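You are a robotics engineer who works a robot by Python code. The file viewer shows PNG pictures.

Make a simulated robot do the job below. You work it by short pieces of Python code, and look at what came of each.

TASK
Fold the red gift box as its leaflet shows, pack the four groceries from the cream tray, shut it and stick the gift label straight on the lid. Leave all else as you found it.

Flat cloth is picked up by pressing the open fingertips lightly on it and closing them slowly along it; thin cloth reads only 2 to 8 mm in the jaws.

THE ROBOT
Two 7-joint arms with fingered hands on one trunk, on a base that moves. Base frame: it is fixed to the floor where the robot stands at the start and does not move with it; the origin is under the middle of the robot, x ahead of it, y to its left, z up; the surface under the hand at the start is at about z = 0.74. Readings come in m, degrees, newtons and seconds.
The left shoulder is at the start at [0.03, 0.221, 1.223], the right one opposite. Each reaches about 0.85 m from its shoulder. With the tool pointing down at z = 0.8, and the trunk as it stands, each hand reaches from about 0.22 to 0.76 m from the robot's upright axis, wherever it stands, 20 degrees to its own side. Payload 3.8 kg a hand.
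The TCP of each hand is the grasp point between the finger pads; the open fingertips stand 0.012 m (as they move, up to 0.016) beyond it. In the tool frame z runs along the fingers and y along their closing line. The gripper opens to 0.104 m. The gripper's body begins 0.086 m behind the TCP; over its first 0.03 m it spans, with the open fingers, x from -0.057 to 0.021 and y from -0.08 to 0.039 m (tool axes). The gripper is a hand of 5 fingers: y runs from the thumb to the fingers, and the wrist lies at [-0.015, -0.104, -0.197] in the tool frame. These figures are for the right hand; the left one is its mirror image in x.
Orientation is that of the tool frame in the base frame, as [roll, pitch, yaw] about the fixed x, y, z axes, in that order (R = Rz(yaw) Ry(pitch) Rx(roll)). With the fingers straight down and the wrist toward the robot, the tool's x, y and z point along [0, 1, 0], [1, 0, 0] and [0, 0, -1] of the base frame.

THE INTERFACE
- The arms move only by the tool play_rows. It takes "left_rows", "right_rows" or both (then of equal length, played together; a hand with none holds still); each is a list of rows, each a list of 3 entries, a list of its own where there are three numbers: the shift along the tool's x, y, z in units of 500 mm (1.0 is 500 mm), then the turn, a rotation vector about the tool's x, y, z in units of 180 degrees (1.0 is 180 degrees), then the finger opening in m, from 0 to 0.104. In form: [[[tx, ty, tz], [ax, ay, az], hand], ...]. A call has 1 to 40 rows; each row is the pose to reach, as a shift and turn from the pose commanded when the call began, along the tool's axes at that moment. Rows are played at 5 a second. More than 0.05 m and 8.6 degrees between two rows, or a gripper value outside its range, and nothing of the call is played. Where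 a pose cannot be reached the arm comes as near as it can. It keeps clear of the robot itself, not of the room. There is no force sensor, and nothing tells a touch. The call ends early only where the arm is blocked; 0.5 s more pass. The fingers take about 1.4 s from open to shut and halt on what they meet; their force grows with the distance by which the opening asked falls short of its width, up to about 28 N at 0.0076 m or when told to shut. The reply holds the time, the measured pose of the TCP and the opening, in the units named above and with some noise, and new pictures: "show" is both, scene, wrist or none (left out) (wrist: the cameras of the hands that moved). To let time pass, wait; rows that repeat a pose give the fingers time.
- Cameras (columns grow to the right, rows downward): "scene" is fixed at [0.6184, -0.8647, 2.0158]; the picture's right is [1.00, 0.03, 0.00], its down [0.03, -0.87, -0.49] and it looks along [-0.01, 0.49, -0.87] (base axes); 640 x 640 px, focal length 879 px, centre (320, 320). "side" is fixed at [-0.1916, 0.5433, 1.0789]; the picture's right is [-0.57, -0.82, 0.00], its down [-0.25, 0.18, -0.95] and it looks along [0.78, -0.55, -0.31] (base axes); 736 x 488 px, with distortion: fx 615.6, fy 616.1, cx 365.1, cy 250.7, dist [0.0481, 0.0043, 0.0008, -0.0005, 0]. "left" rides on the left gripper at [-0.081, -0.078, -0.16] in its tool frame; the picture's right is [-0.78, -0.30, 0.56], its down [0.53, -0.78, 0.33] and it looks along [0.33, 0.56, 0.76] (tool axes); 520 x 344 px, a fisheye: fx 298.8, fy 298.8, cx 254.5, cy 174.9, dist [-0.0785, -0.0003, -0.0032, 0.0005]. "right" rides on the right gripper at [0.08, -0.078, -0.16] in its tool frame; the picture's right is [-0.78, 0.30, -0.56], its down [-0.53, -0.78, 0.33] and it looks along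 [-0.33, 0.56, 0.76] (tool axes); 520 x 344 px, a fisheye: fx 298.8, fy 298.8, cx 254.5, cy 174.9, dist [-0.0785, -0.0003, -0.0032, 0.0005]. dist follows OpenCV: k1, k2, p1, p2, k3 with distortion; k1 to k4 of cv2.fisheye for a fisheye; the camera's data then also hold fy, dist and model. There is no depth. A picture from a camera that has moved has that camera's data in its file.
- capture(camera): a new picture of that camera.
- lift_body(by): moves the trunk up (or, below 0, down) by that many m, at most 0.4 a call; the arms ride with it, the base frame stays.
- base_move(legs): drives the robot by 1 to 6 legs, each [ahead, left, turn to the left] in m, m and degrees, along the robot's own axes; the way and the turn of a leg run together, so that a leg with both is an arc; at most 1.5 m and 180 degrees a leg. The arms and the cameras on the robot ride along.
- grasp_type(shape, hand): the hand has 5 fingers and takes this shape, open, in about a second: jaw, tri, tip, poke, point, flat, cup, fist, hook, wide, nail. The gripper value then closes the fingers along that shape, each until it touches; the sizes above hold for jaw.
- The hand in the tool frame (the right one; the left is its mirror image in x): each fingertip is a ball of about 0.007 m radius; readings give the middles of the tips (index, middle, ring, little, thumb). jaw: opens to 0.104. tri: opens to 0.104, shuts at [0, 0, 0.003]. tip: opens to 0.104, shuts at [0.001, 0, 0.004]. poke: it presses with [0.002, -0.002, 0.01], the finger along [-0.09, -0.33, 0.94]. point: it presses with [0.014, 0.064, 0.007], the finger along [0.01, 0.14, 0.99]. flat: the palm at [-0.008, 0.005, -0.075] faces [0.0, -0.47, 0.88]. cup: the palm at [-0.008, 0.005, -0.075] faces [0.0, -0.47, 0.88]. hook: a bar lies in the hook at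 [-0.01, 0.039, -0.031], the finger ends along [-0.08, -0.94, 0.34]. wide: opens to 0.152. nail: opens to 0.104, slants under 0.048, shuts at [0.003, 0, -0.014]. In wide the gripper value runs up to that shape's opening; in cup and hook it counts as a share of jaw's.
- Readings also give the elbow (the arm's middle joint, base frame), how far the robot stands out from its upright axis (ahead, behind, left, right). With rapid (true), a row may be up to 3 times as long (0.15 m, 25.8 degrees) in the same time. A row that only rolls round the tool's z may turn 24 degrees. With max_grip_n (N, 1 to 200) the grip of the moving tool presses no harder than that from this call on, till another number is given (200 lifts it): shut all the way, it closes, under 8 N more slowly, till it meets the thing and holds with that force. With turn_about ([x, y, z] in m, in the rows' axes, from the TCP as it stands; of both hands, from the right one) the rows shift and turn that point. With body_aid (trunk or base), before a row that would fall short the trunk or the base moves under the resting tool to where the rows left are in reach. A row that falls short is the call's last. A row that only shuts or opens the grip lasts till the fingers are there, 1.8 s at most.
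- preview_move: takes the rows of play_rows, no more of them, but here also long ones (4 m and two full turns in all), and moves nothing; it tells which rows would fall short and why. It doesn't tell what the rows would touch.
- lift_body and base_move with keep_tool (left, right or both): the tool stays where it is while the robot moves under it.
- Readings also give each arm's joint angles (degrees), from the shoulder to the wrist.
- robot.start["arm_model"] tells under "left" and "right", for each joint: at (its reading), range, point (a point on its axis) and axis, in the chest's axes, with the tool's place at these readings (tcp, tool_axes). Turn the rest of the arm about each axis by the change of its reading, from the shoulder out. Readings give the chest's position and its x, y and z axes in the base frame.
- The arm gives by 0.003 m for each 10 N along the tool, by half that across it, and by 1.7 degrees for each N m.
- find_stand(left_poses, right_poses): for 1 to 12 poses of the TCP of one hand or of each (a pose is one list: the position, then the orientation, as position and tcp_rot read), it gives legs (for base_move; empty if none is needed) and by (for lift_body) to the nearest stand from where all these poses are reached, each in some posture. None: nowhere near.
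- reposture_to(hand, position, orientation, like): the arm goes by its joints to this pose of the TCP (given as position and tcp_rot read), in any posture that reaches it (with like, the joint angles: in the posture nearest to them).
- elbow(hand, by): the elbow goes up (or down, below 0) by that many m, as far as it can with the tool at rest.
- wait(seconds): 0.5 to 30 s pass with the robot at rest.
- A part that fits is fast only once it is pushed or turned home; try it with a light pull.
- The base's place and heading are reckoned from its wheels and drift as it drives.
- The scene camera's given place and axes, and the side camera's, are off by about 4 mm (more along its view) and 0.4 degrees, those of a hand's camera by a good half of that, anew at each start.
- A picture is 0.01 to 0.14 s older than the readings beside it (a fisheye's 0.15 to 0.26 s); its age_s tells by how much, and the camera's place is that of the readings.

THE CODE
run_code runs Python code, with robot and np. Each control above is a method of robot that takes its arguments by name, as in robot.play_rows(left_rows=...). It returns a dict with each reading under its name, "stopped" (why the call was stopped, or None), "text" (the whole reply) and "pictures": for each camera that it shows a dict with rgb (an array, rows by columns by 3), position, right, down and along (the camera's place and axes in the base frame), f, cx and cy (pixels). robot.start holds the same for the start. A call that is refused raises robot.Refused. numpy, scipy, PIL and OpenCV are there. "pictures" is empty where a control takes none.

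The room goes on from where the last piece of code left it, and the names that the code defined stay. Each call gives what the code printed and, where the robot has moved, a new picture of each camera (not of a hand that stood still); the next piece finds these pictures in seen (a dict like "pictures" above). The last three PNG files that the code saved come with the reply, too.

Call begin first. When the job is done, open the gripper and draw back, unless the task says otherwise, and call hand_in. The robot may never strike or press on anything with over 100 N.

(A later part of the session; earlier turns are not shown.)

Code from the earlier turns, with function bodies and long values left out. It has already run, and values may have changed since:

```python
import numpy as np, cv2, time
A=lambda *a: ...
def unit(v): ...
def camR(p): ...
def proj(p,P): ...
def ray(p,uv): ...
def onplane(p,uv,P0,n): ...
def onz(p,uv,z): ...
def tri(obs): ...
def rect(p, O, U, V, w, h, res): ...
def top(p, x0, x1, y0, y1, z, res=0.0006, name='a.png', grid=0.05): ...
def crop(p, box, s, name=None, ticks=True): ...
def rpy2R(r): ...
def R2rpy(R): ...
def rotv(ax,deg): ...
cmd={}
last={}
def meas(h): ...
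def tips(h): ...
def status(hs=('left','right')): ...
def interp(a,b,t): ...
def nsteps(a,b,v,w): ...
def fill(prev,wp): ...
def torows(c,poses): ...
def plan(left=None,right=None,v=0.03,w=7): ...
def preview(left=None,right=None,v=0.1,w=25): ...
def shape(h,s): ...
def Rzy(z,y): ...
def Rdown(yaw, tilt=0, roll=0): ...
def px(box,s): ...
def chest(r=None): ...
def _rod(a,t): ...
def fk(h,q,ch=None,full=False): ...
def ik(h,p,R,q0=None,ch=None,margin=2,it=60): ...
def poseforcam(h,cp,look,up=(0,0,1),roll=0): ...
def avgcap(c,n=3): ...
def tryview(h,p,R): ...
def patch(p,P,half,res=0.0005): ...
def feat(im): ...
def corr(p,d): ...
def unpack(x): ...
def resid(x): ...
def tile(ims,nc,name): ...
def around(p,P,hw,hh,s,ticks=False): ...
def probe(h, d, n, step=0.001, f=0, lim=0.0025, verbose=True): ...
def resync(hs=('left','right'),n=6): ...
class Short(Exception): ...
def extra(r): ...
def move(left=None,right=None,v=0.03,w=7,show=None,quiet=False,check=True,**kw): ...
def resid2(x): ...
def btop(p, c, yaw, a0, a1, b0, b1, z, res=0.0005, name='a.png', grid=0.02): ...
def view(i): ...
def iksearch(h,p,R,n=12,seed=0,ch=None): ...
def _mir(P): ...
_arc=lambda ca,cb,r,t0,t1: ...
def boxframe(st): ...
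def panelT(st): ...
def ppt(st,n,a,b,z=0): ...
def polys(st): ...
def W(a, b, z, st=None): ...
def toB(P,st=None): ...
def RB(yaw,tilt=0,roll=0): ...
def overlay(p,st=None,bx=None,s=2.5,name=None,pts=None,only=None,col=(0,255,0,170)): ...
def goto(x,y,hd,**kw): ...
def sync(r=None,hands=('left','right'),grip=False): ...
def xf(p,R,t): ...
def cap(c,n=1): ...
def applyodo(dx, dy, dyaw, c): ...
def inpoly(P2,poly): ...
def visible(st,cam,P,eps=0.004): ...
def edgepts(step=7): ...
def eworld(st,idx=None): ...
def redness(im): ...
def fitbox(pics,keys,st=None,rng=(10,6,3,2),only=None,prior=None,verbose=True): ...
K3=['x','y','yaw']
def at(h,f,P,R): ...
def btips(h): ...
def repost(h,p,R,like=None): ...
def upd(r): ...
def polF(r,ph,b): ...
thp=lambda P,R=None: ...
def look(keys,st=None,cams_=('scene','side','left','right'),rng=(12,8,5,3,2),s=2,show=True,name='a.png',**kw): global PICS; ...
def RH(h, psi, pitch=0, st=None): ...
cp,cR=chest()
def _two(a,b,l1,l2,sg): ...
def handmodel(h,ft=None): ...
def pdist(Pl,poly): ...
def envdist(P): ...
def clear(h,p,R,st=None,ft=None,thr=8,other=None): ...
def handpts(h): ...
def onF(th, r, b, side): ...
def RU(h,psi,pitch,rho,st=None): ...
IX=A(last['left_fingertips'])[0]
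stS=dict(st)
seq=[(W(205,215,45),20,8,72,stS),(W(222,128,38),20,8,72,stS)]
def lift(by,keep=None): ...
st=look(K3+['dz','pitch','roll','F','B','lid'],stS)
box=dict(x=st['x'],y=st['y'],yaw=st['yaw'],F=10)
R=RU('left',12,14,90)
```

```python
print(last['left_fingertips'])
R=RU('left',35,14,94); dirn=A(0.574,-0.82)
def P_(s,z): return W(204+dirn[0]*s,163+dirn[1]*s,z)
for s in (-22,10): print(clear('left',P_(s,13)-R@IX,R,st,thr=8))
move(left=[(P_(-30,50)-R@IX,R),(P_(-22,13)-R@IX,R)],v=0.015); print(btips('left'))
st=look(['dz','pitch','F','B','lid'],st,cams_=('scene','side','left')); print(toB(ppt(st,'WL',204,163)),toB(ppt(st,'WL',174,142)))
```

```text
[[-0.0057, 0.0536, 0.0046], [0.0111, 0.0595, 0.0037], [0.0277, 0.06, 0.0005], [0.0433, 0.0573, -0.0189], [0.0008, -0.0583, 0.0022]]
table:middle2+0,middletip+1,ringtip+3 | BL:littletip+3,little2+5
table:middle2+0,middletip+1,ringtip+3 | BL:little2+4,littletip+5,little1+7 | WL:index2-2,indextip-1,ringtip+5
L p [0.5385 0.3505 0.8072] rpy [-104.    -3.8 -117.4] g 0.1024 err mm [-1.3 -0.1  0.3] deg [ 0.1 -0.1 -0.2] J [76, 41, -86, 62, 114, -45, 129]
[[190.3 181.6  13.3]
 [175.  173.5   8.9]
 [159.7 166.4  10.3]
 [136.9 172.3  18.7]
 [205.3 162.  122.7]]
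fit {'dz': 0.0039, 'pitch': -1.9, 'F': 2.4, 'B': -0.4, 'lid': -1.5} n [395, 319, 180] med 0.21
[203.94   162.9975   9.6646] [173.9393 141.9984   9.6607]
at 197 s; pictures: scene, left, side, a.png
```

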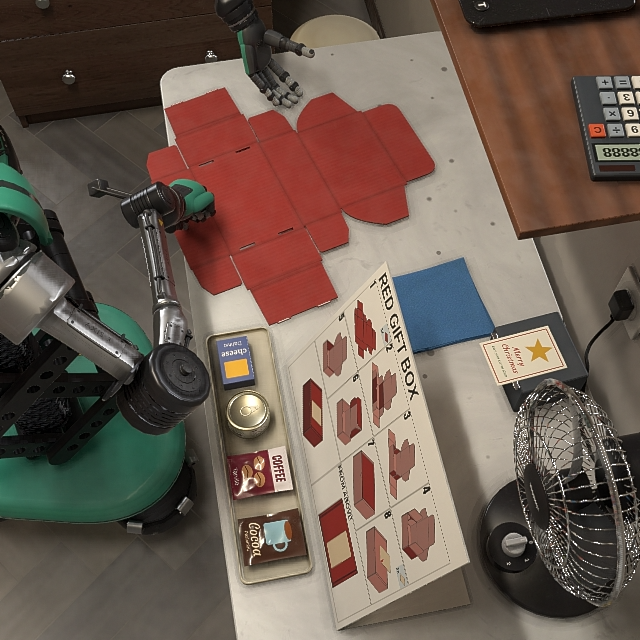

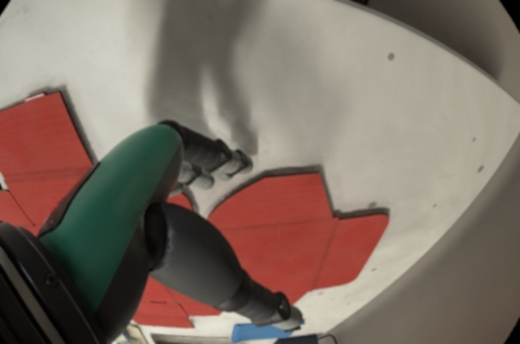

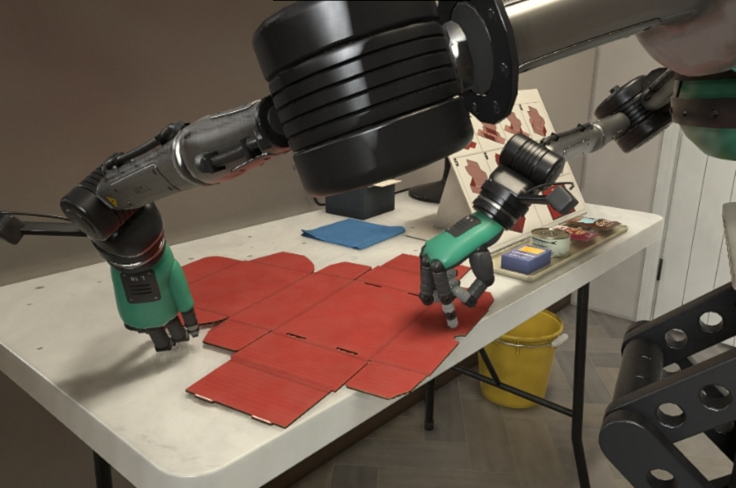

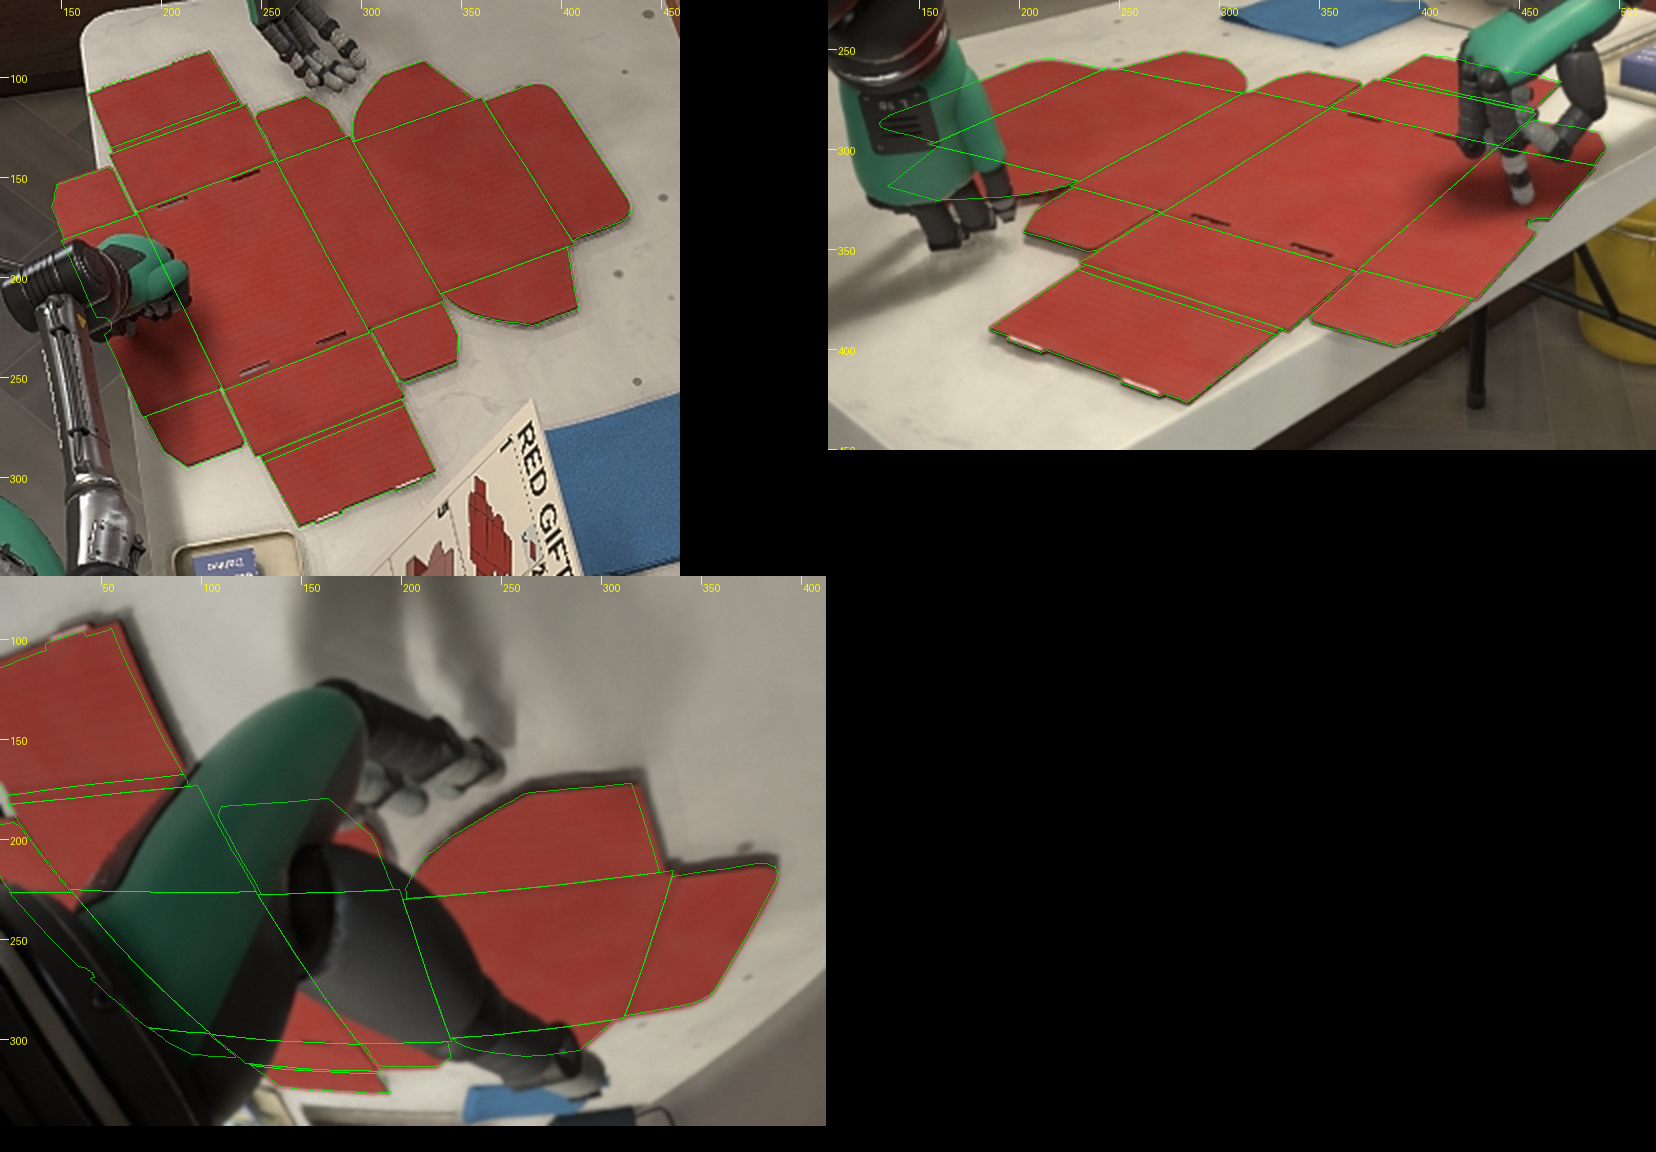

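```python
MI=A(last['left_fingertips'])[1]
R=RU('left',38,14,106)
def Pm(s,z): return W(189.5+dirn[0]*s,153+dirn[1]*s,z)
R2=RU('left',38,0,100)
move(left=[(Pm(-20,7.5)-R@MI,R),(Pm(-4,7)-R@MI,R)],v=0.008); print(btips('left'))
ims=[crop(cap('left'),(150,110,380,280),3)]
move(left=[(Pm(-2,14)-R@MI,R),(Pm(1,28)-R2@MI,R2)],v=0.004,w=3); print(btips('left'))
ims.append(crop(cap('left'),(150,110,380,280),3)); tile(ims,2,'a.png')
```

```text
L p [0.5584 0.3526 0.8025] rpy [-104.6  -15.8 -111.5] g 0.1031 err mm [-2.4 -0.2  1.6] deg [-0.2  0.2 -0.3] J [75, 32, -83, 46, 121, -54, 131]
[[199.4 167.2   9.4]
 [185.6 155.6   9.5]
 [170.7 149.   13.6]
 [149.  153.9  25. ]
 [234.1 163.4 116. ]]
L p [0.5504 0.3515 0.8259] rpy [ -90.1  -10.  -115. ] g 0.1031 err mm [-0.3  0.7  0.7] deg [0.  0.1 0.2] J [68, 41, -76, 59, 128, -42, 117]
[[204.5 163.1  31.6]
 [190.2 152.7  27.7]
 [175.2 145.3  31.1]
 [151.5 151.4  36.5]
 [213.3 172.9 142.9]]
at 201 s; pictures: scene, left, side, a.png
```

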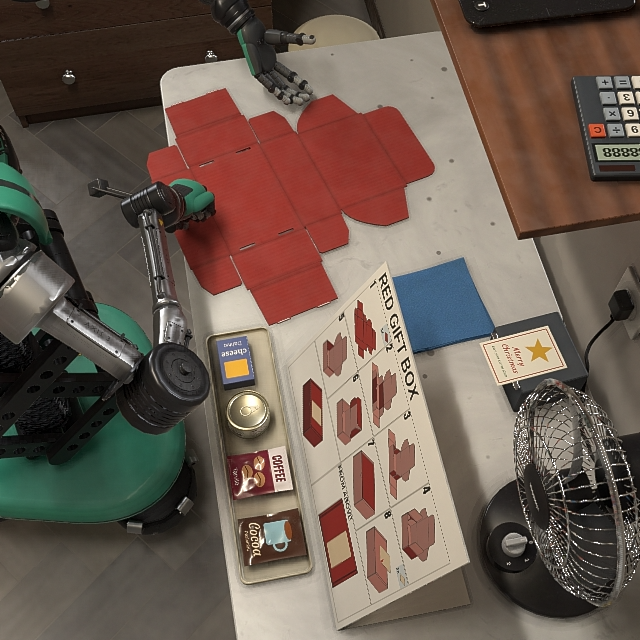

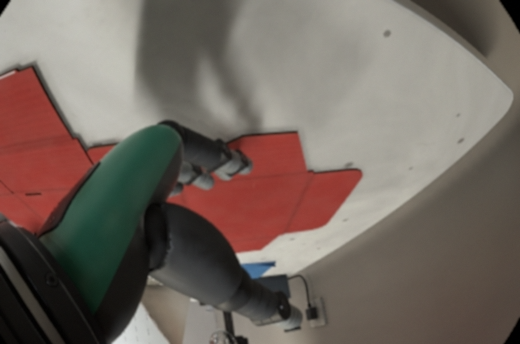

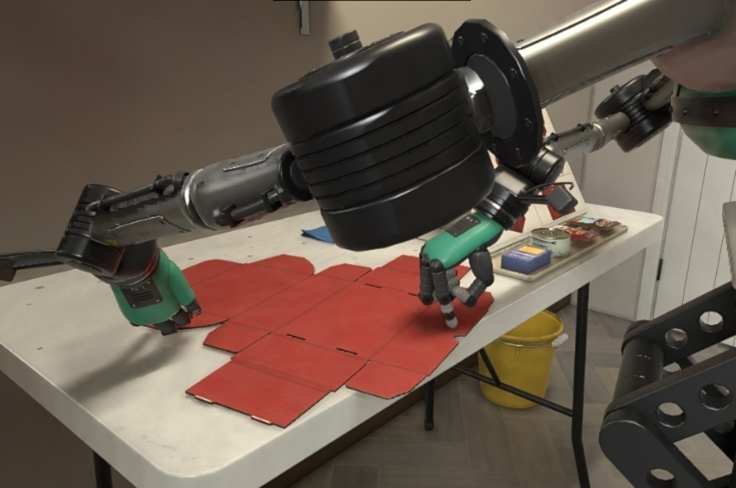

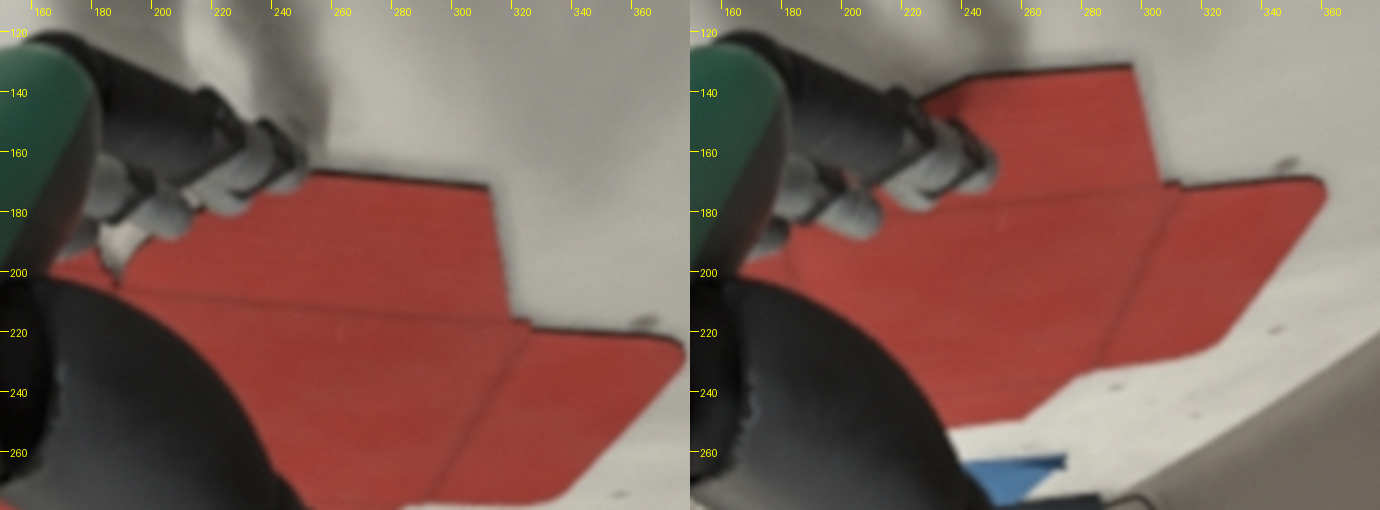

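```python
move(left=[(cmd['left'][0]+A(0,0,0.07),)],right=[(cmd['right'][0]+A(0,0,0.07),)],v=0.02,quiet=True)
shape('right','jaw')
move(left=[(W(0,270,130),RB(-75,5))],right=[at('right',0,W(-8,40,60),RB(90))])
box=look(K3+['F'],dict(box,F=10),show=False)
shape('left','nail'); move(left=[(None,None,0.046)],quiet=True); upd(robot.wait(seconds=0.5)); print(last['left_fingertips'])
def hold(h,P,R,press=5,f=0,v=0.008):
    p,R=at(h,f,P+A(0,0,0.025),R); move(**{h:[(p,R)]},quiet=True); move(**{h:[(p-A(0,0,0.025+press/1000),)]},v=v)
hold('right',W(-8,40,10.3),RB(90))
RL=RB(-80,6); TH=A(last['left_fingertips'])[4]
move(left=[thp(W(5,285,40)),thp(W(5,285,15))],v=0.015)
L=probe('left',[0,0,-1],10,f=4,lim=0.0015)
```

```text
Traceback (most recent call last):
  File "code41", line 4, in <module>
    move(left=[(W(0,270,130),RB(-75,5))],right=[at('right',0,W(-8,40,60),RB(90))])
    ~~~~^^^^^^^^^^^^^^^^^^^^^^^^^^^^^^^^^^^^^^^^^^^^^^^^^^^^^^^^^^^^^^^^^^^^^^^^^^
  File "code15", line 16, in move
    raise Short('rows %d-%d of %d: '%(i,j,n)+pv['text'])
Short: rows 0-23 of 23: left hand would fall short: row 10, 11, 12, 13, 14, 15, 16, 17, 18, 19, 20, 21, 22, 23 (row 10: joint 2, 7 at its end (1 is at the shoulder); short by 0.004 m and 3.0 degrees; another posture of the arm reaches the last pose; with body_aid the robot looks for a place from which the rows are in reach)
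left fingertips at the last pose, as now bent (base frame): [[0.345, 0.312, 0.871], [0.36, 0.319, 0.872], [0.372, 0.33, 0.876], [0.38, 0.344, 0.895], [0.271, 0.398, 0.864]]
right fingertips at the last pose, as now bent (base frame): [[0.411, 0.149, 0.803], [0.427, 0.156, 0.802], [0.443, 0.16, 0.804], [0.458, 0.168, 0.823], [0.47, 0.051, 0.804]]
at 203 s; pictures: scene, right, left, side
```

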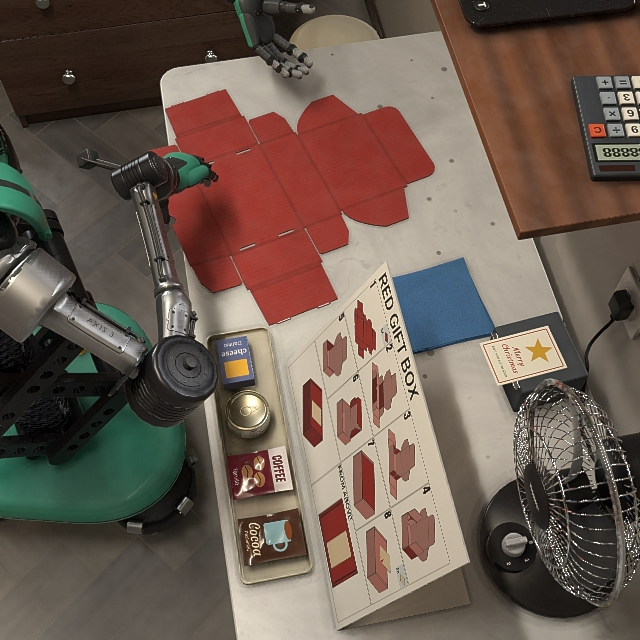

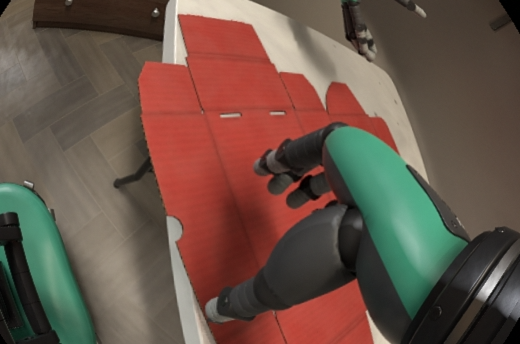

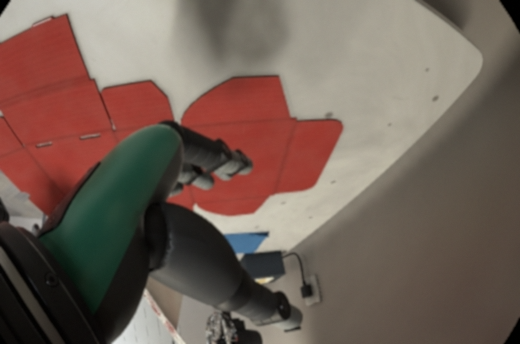

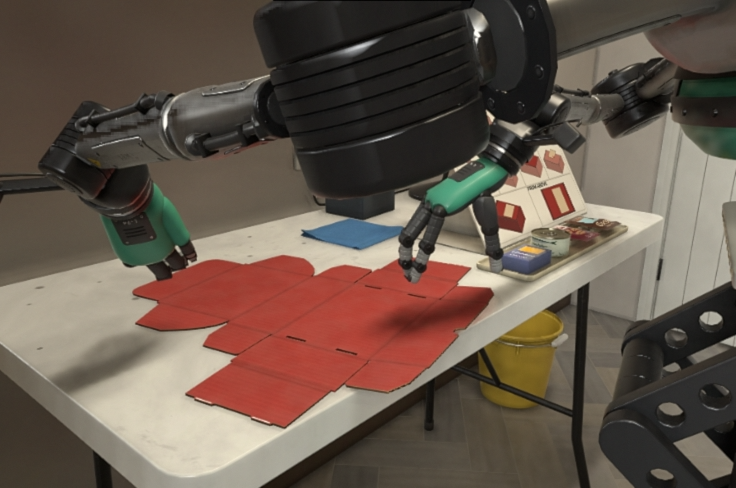

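```python
move(left=[(W(110,240,170),RU('left',25,25,0)),(W(0,270,140),RB(-70,10))],right=[at('right',0,W(-8,40,60),RB(90))])
box=look(K3+['F'],dict(box,F=10),show=False)
shape('left','nail'); move(left=[(None,None,0.046)],quiet=True); upd(robot.wait(seconds=0.5)); print(last['left_fingertips'])
def hold(h,P,R,press=5,f=0,v=0.008):
    p,R=at(h,f,P+A(0,0,0.025),R); move(**{h:[(p,R)]},quiet=True); move(**{h:[(p-A(0,0,0.025+press/1000),)]},v=v)
hold('right',W(-8,40,10.3),RB(90))
RL=RB(-80,6); TH=A(last['left_fingertips'])[4]
move(left=[thp(W(5,285,40)),thp(W(5,285,15))],v=0.015)
L=probe('left',[0,0,-1],10,f=4,lim=0.0015)
```

```text
L p [0.3218 0.3493 0.8816] rpy [169.9   0.2  46.8] g 0.1031 err mm [-0.5 -0.2  1.1] deg [-0.2  0.1  0. ] J [115, 75, -125, 99, -40, 48, 105]
R p [0.4489 0.0925 0.8053] rpy [-179.9   -0.1 -153.5] g 0.1028 err mm [ 0.5 -0.3  1. ] deg [-0.1  0.  -0.3] J [67, 36, -75, 94, 89, -58, -41]
fit {'x': 0.4447, 'y': 0.1093, 'yaw': 26.5, 'F': 8.3} n [355, 356, 299, 129] med 0.25
[[-0.0017, 0.0301, -0.014], [0.0087, -0.0038, -0.0469], [0.0254, -0.0068, -0.0546], [0.0372, -0.0079, -0.0617], [-0.0015, -0.0304, -0.014]]
R p [0.4489 0.0942 0.7537] rpy [ 179.4    0.  -153.6] g 0.1021 err mm [-1.3  0.5  4.4] deg [ 0.5  0.3 -0.1] J [64, 34, -78, 88, 89, -53, -47]
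L p [0.3409 0.3419 0.7435] rpy [173.9   0.   36.5] g 0.0443 err mm [-1.  -0.1 -1.3] deg [-0.1 -0.1 -0. ] J [92, 57, -120, 79, -30, 46, 82]
[0.3218 0.3665 0.7545] [0.3208 0.3669 0.7546] lag 0.0 [-0.0015, -0.0304, -0.014]
[0.3218 0.3665 0.7535] [0.3202 0.3671 0.7545] lag 0.9 [-0.0015, -0.0304, -0.014]
[0.3218 0.3665 0.7525] [0.321  0.3659 0.7532] lag 0.6 [-0.0015, -0.0304, -0.014]
[0.3218 0.3665 0.7515] [0.3202 0.3659 0.7523] lag 0.7 [-0.0015, -0.0304, -0.014]
[0.3218 0.3665 0.7505] [0.3207 0.366  0.7497] lag -0.9 [-0.0015, -0.0304, -0.014]
[0.3218 0.3665 0.7495] [0.3205 0.368  0.7495] lag -0.1 [-0.0015, -0.0304, -0.014]
[0.3218 0.3665 0.7485] [0.3194 0.3669 0.7482] lag -0.4 [-0.0015, -0.0304, -0.014]
[0.3218 0.3665 0.7475] [0.3215 0.3664 0.7477] lag 0.1 [-0.0015, -0.0304, -0.014]
[0.3218 0.3665 0.7465] [0.3213 0.3662 0.7474] lag 0.8 [-0.0015, -0.0304, -0.014]
[0.3218 0.3665 0.7455] [0.3223 0.3687 0.747 ] lag 1.4 [0.0004, -0.0316, -0.0149]
at 224 s; pictures: scene, right, left, side
```

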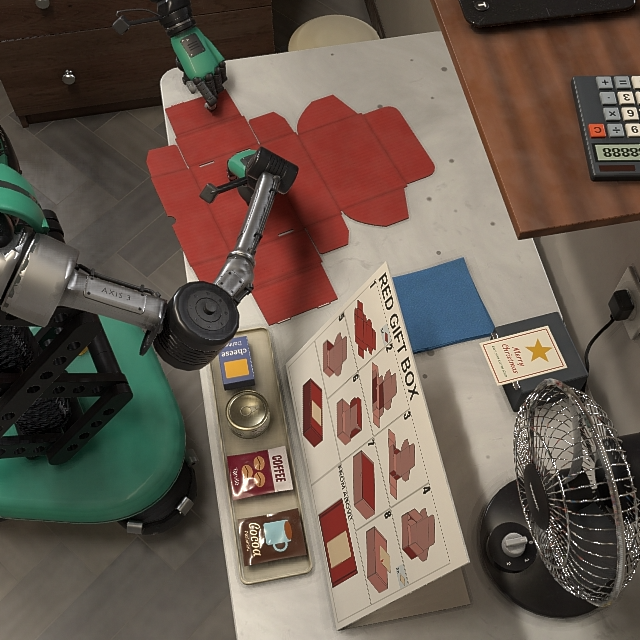

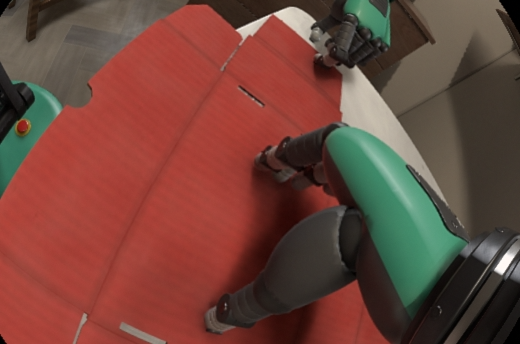

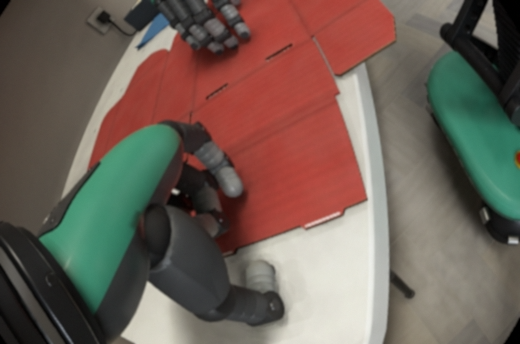

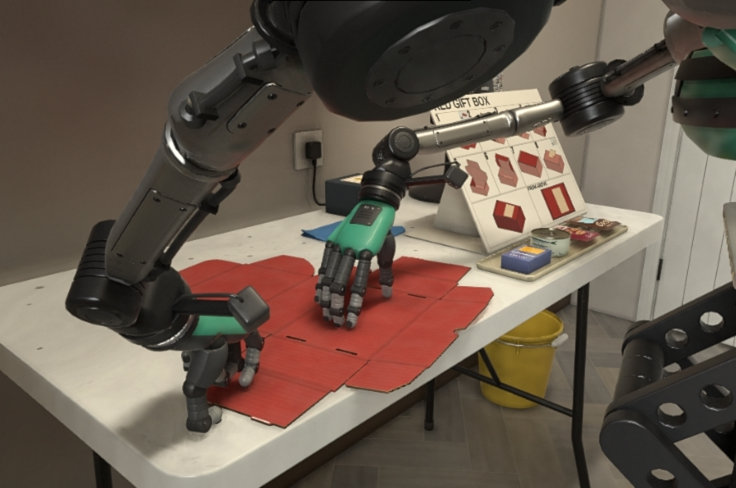

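```python
eb=W(0,1000,0)-W(0,0,0); ea=W(1000,0,0)-W(0,0,0)
ims=[]
for d in (0.012,0.004,0.004,0.004):
    move(left=[(cmd['left'][0]-eb*d,)],v=0.004); print(btips('left')[4],last['left_fingertips'][4]); status(['right'])
    ims.append(crop(cap('left'),(200,170,380,330),3))
for d in (0.005,0.008):
    move(left=[(cmd['left'][0]+A(0,0,d),)],v=0.003); print(btips('left')[4],last['left_fingertips'][4])
    ims.append(crop(cap('left'),(200,170,380,330),3))
tile(ims,3,'a.png')
```

```text
L p [0.3455 0.3321 0.7362] rpy [174.2  -0.3  36.6] g 0.0465 err mm [-1.8  0.8  1.4] deg [ 0.3 -0.1  0.1] J [91, 56, -120, 79, -30, 44, 83]
[  4.2 275.6   6.8] [-0.0008, -0.0314, -0.0144]
R p [0.449  0.0942 0.7537] rpy [ 179.2    0.  -153.4] g 0.1029 err mm [-1.2  0.5  4.4] deg [0.7 0.4 0.1] J [64, 34, -77, 87, 89, -53, -47]
L p [0.3476 0.328  0.7375] rpy [174.1  -0.1  36.6] g 0.0451 err mm [-1.5  0.4  2.7] deg [ 0.1 -0.   0.1] J [91, 56, -120, 80, -31, 43, 83]
[  3.1 270.9   8.8] [-0.002, -0.0313, -0.0151]
R p [0.4493 0.0943 0.7535] rpy [ 179.2    0.  -153.4] g 0.1026 err mm [-0.9  0.6  4.2] deg [0.7 0.4 0.1] J [64, 34, -77, 87, 89, -53, -47]
L p [0.3494 0.3266 0.7373] rpy [174.2  -0.2  36.7] g 0.0466 err mm [-1.5  2.5  2.5] deg [ 0.3 -0.   0.2] J [91, 56, -120, 80, -31, 43, 84]
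[  4.8 269.9   7.7] [-0.001, -0.0324, -0.0143]
R p [0.4488 0.094  0.7532] rpy [ 179.2    0.1 -153.3] g 0.1032 err mm [-1.4  0.3  3.9] deg [0.8 0.3 0.2] J [64, 34, -77, 87, 89, -53, -47]
L p [0.3509 0.323  0.7371] rpy [174.2   0.   36.6] g 0.0466 err mm [-1.8  2.5  2.3] deg [0.2 0.1 0.1] J [91, 55, -120, 80, -31, 42, 84]
[  4.9 265.2   8.7] [-0.0009, -0.0314, -0.0154]
R p [0.4492 0.094  0.7528] rpy [ 179.2    0.  -153.4] g 0.1031 err mm [-1.   0.3  3.5] deg [0.7 0.4 0.1] J [64, 34, -77, 87, 89, -53, -47]
L p [0.3514 0.3208 0.7403] rpy [173.9  -0.1  36.5] g 0.0457 err mm [-1.2  0.3  0.5] deg [-0.  -0.1 -0. ] J [91, 56, -120, 81, -31, 42, 84]
[  4.4 263.1  11.8] [-0.0009, -0.0314, -0.0154]
L p [0.3509 0.3212 0.7484] rpy [173.9  -0.1  36.6] g 0.0453 err mm [-1.7  0.7  0.6] deg [-0.  -0.1  0.1] J [93, 56, -120, 82, -32, 43, 86]
[  4.6 262.2  19.7] [-0.0007, -0.0299, -0.0151]
at 229 s; pictures: scene, left, side, a.png
```

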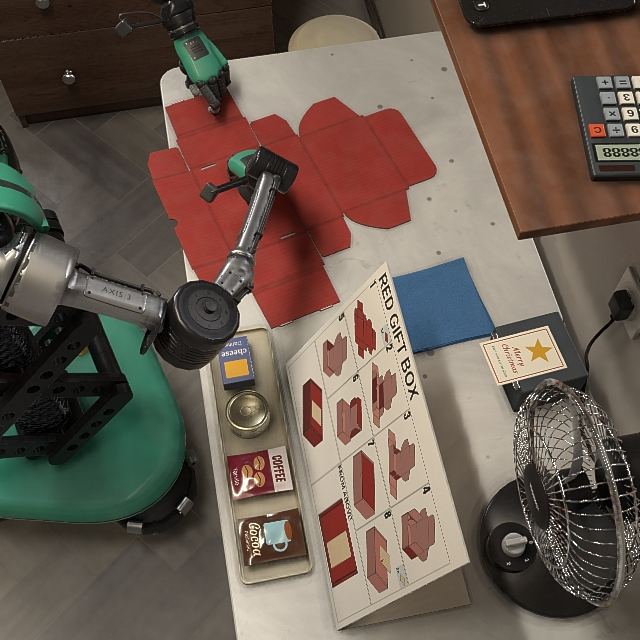

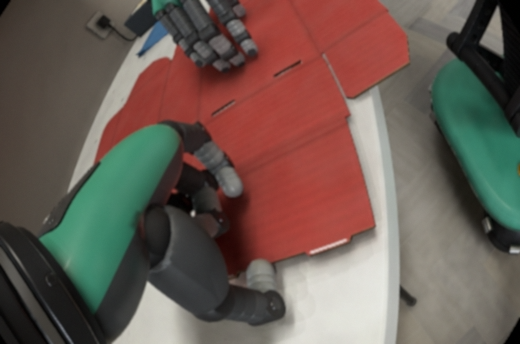

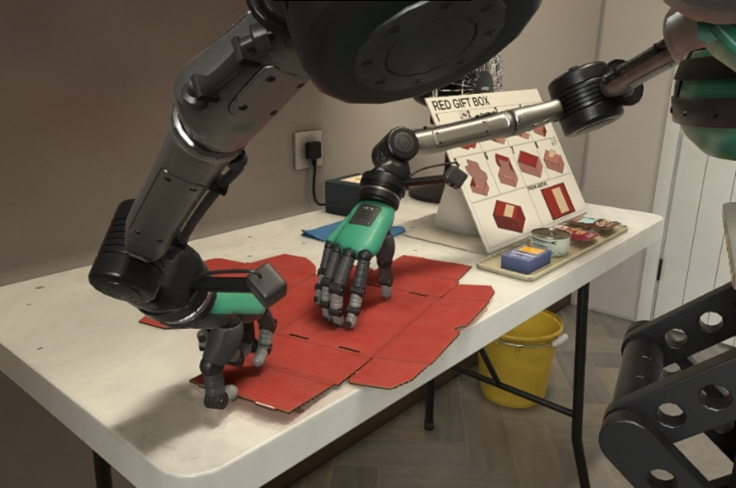

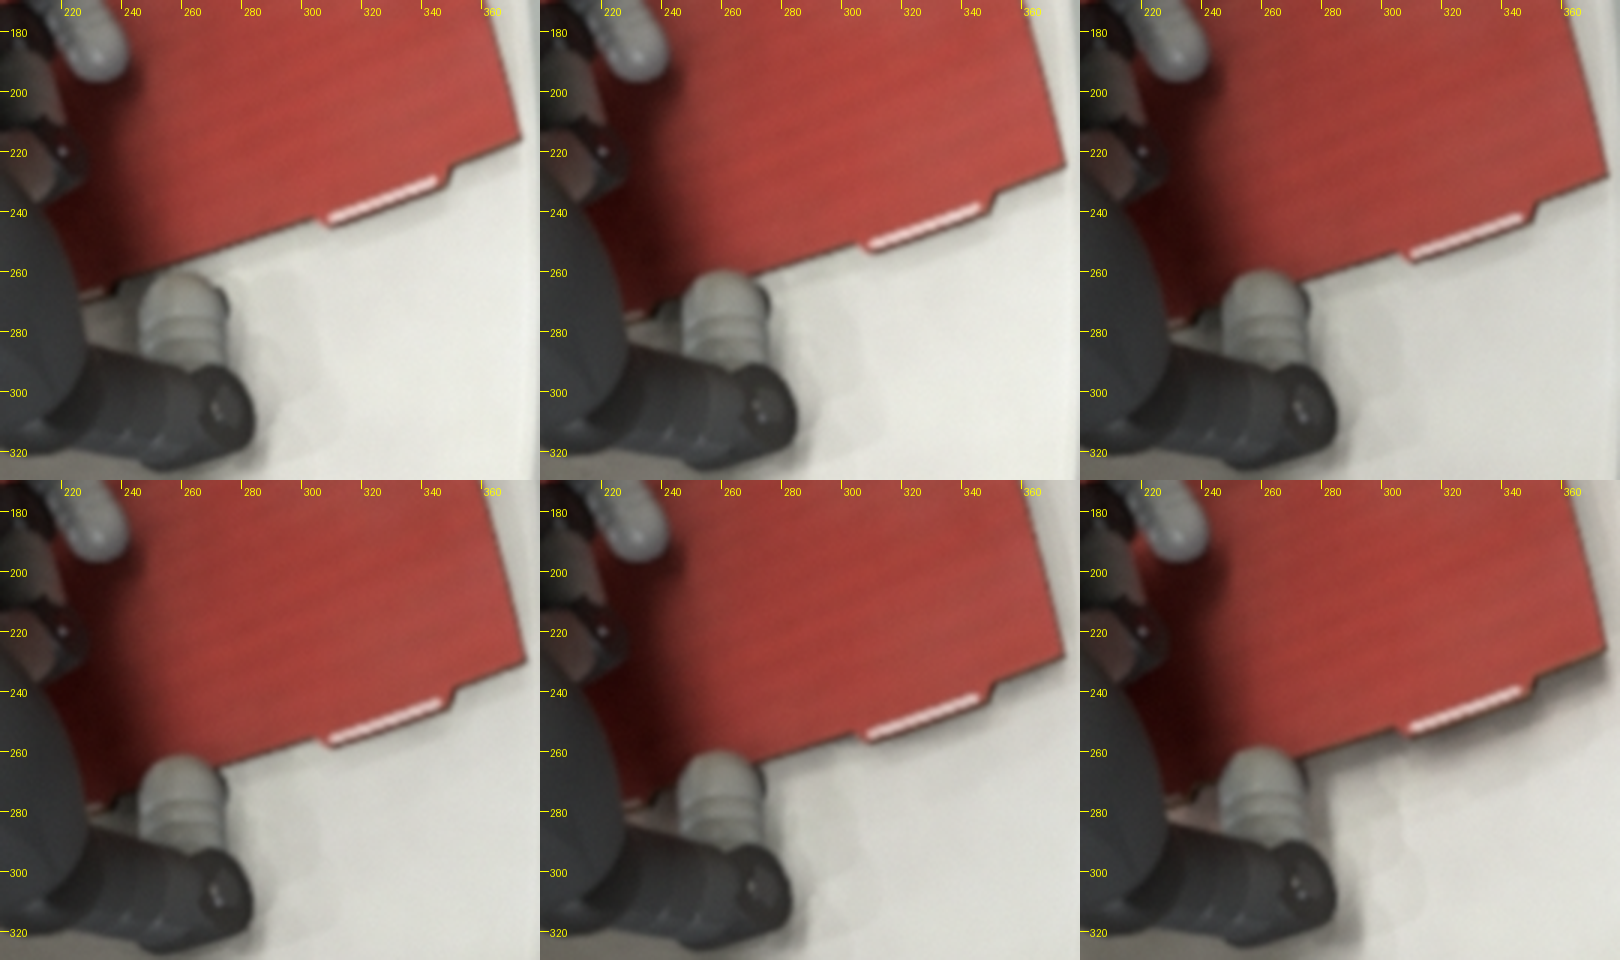

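```python
P0=cmd['left'][0]+cmd['left'][1]@TH; print(toB(P0))
ims=[]
for tl,dz,db in [(20,4,1),(32,6,2),(42,7,3),(42,5,7)]:
    move(left=[thp(P0+A(0,0,dz/1000)-eb*db/1000,RB(-80,tl))],v=0.003,w=4); print(btips('left')[4],last['left_fingertips'][4])
    ims.append(crop(cap('left'),(200,170,380,330),2.5)); ims.append(crop(cap('side'),(160,320,340,450),2.5))
tile(ims[::2]+ims[1::2],4,'a.png')
```

```text
[  5. 261.  18.]
L p [0.3534 0.3188 0.759 ] rpy [159.8  -0.2  36.9] g 0.0463 err mm [-0.7  0.5 -0.7] deg [-0.  -0.3  0.4] J [82, 59, -110, 76, -17, 51, 70]
[  5.3 261.2  21.3] [-0.0005, -0.0306, -0.0142]
L p [0.3521 0.3172 0.769 ] rpy [148.3   0.1  36.5] g 0.0463 err mm [-2.3 -0.3  0.3] deg [ 0.2  0.3 -0. ] J [74, 58, -104, 70, -6, 60, 60]
[  3.8 260.2  24.5] [-0.0005, -0.0306, -0.0142]
L p [0.3541 0.3173 0.7746] rpy [137.9  -0.1  36.6] g 0.0463 err mm [-0.  -0.4 -0.8] deg [-0.  -0.1  0.1] J [70, 55, -102, 62, 4, 70, 53]
[  5.8 258.1  24.1] [-0.0005, -0.0306, -0.0142]
L p [0.3551 0.313  0.7728] rpy [137.8  -0.1  36.5] g 0.0463 err mm [-0.8 -1.  -0.6] deg [-0.1 -0.2 -0. ] J [70, 55, -102, 62, 4, 70, 52]
[  4.8 253.9  22.3] [-0.0005, -0.0306, -0.0142]
at 234 s; pictures: scene, left, side, a.png
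```

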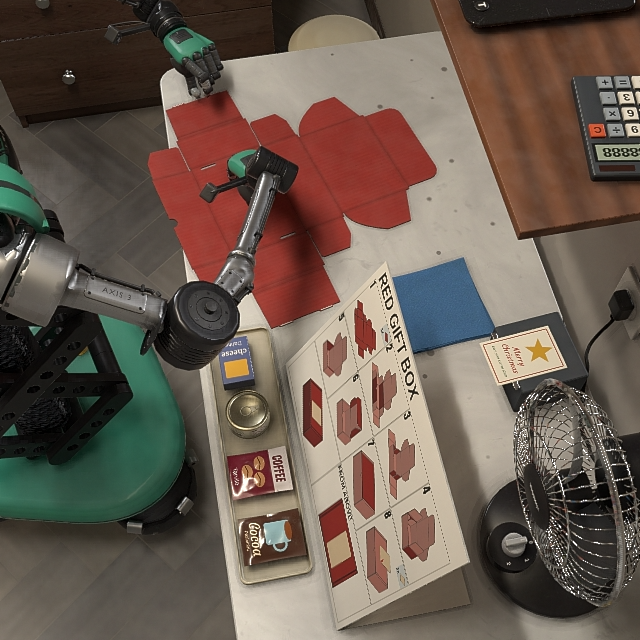

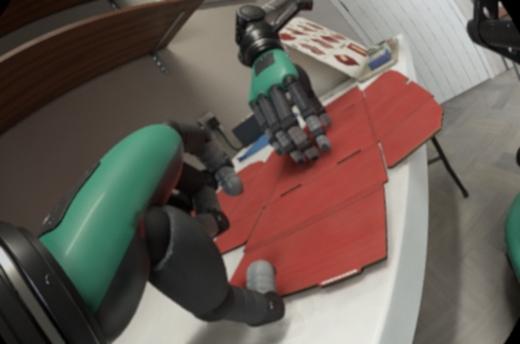

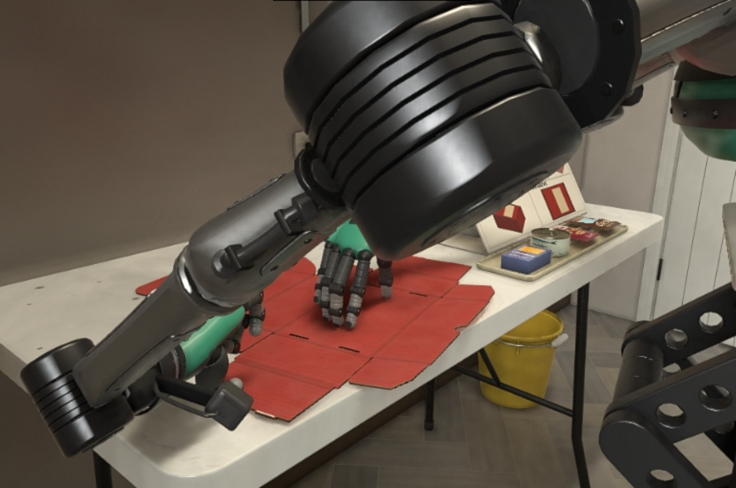

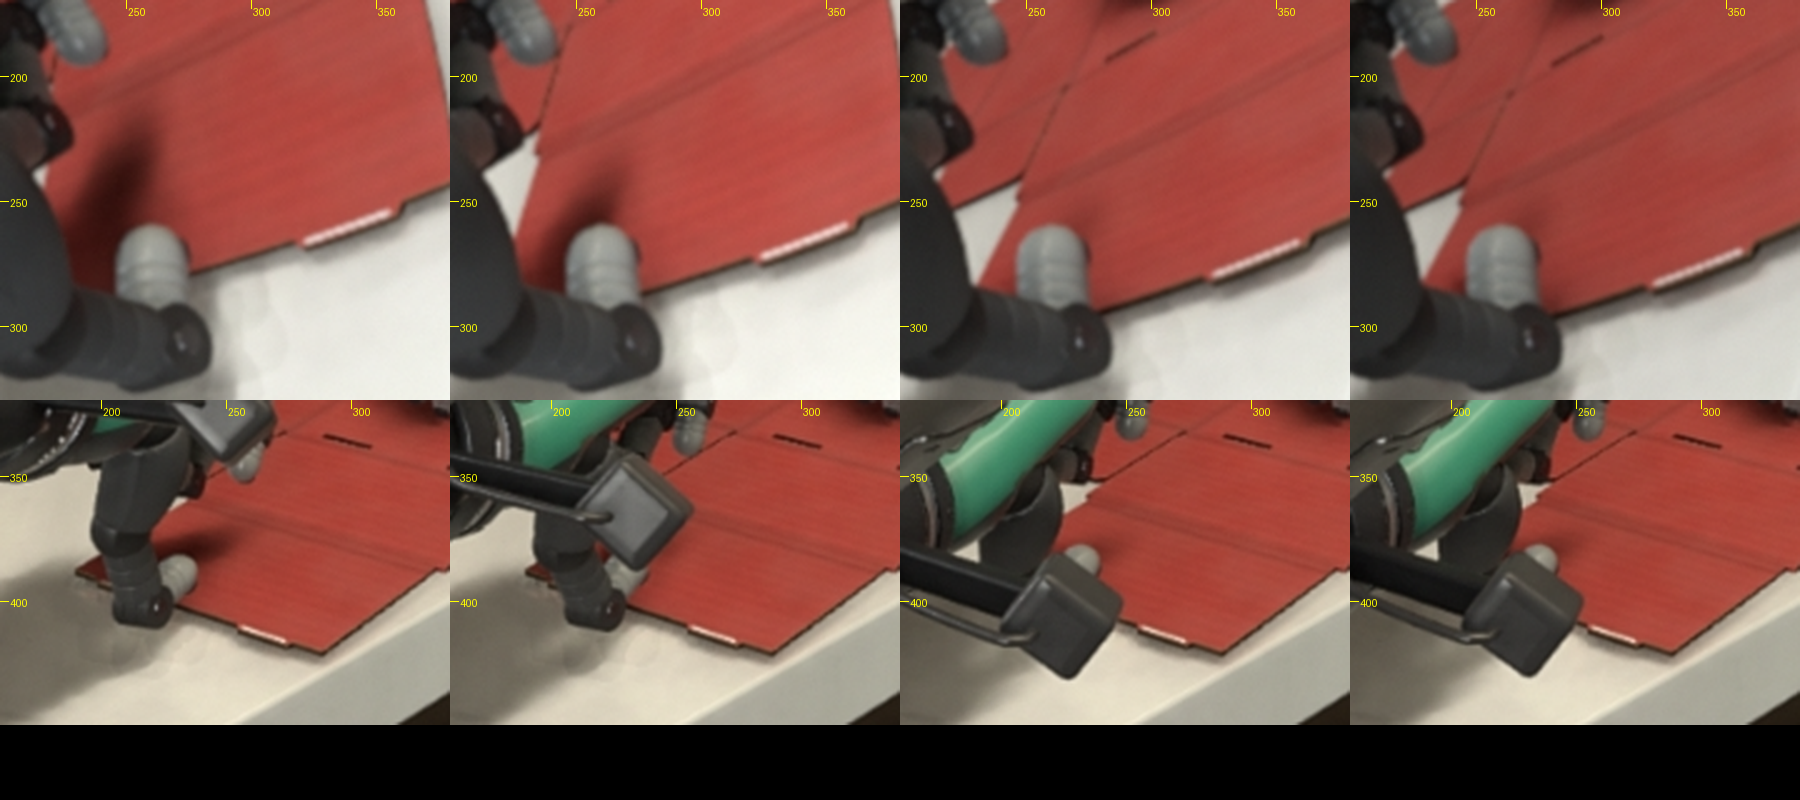

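```python
move(left=[thp(W(5,275,110),RB(-70,25)),thp(W(-175,110,90),RB(-10,27))],v=0.025)
box=look(K3+['F','SL'],dict(box),show=False,cams_=('scene','side','right'))
RL=RB(-10,27); bb=88
for r_,ph in [(63,48),(62,70),(62,105)]:
    print(ph,clear('left',*thp(polF(r_,ph,bb)),dict(box,F=ph+8),other=meas('right')))
move(left=[thp(W(-165,bb,30)),thp(W(-162,bb,-6)),thp(W(-135,bb,-6))],v=0.01)
move(left=[thp(polF(r,ph,bb)) for r,ph in [(66,0),(66,10),(65,20),(64,30),(63,40),(62,50),(62,60),(62,68)]],v=0.006); status(['right'])
st=look(K3+['dz','pitch','F'],dict(box,F=75),show=False)
for k in range(2): upd(robot.wait(seconds=8)); status()
move(left=[thp(polF(r,ph,bb)) for r,ph in [(62,50),(63,30)]],v=0.008)
st=look(K3+['F'],dict(st,F=60,dz=0,pitch=0),rng=(20,12,8,5,3,2))
```

```text
Traceback (most recent call last):
  File "code45", line 2, in <module>
    move(left=[thp(W(5,275,110),RB(-70,25)),thp(W(-175,110,90),RB(-10,27))],v=0.025)
    ~~~~^^^^^^^^^^^^^^^^^^^^^^^^^^^^^^^^^^^^^^^^^^^^^^^^^^^^^^^^^^^^^^^^^^^^^^^^^^^^
  File "code15", line 16, in move
    raise Short('rows %d-%d of %d: '%(i,j,n)+pv['text'])
Short: rows 0-13 of 13: left hand would fall short: row 11, 12, 13 (row 11: joint 4 at its end (1 is at the shoulder); short by 0.006 m and 2.0 degrees; the last pose is in reach with the trunk moved by 0.05 m; with body_aid the robot looks for a place from which the rows are in reach)
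left fingertips at the last pose, as now bent (base frame): [[0.284, 0.15, 0.858], [0.238, 0.145, 0.872], [0.227, 0.159, 0.878], [0.22, 0.169, 0.884], [0.232, 0.133, 0.831]]
at 234 s; pictures: scene, side
```

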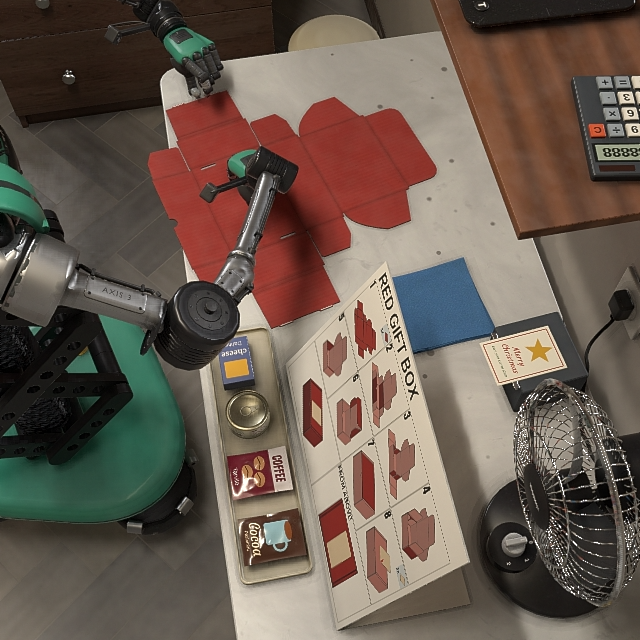

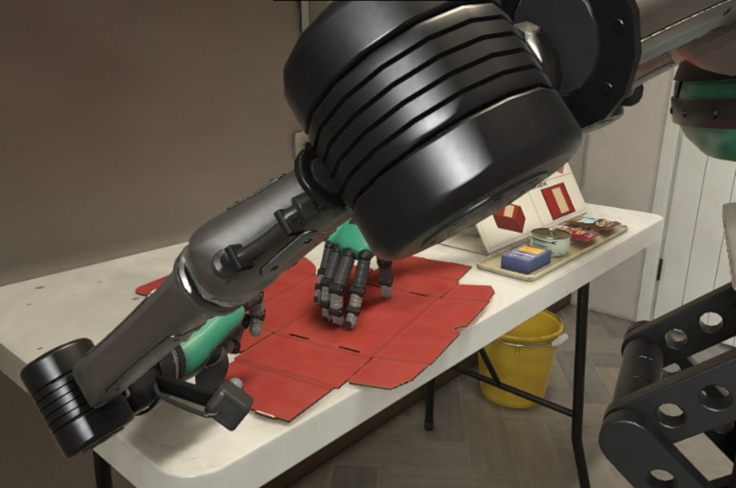

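```python
move(left=[thp(W(5,275,130),RB(-70,25))],v=0.025,quiet=True)
lift(0.07,'both')
p,R=W(-90,230,170),RB(-20,15)
q,e=ik('left',p,R,[40,70,-62,128,34,-50,48]); print(q,e); repost('left',p,R,q)
move(left=[thp(W(-175,100,70),RB(-10,27))],v=0.025)
box=look(K3+['F','SL'],dict(box),show=False,cams_=('scene','side','right'))
RL=RB(-10,27); bb=88
for r_,ph in [(63,48),(62,70),(62,105)]:
    print(ph,clear('left',*thp(polF(r_,ph,bb)),dict(box,F=ph+8),other=meas('right')))
```

```text
None [] [-0.298, 0.158]
L p [0.3503 0.3355 0.8698] rpy [154.9  -0.1  46.5] g 0.0463 err mm [-1.4 -0.2 -0.9] deg [ 0.  -0.1 -0. ] J [81, 64, -110, 79, -10, 47, 71]
R p [0.4503 0.096  0.7535] rpy [ 179.1    0.2 -153.6] g 0.1029 err mm [0.1 2.4 4.2] deg [ 0.9  0.2 -0.1] J [56, 26, -79, 71, 94, -48, -60]
[ 31.0442  92.9926 -61.0921 137.7581  11.1435 -28.7303  69.8092] 1.8164144570032498e-06
None []
L p [0.2607 0.2747 0.9105] rpy [164.7  -0.2  96.5] g 0.0463 err mm [-0.8 -0.2 -0. ] deg [ 0.2 -0.3 -0. ] J [44, 93, -74, 138, 11, -28, 69]
L p [0.2758 0.1321 0.8117] rpy [153.   -0.3 106.6] g 0.0463 err mm [ 0.7  0.5 -0.1] deg [0.3 0.1 0.1] J [26, 58, -87, 130, -43, -65, 96]
fit {'x': 0.4478, 'y': 0.104, 'yaw': 26.7, 'F': 9.5, 'SL': 1.7} n [420, 303, 112] med 0.33
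48 F:thtip-1
70 F:thtip-1
105 F:thtip-1
at 241 s; pictures: scene, left, side
```

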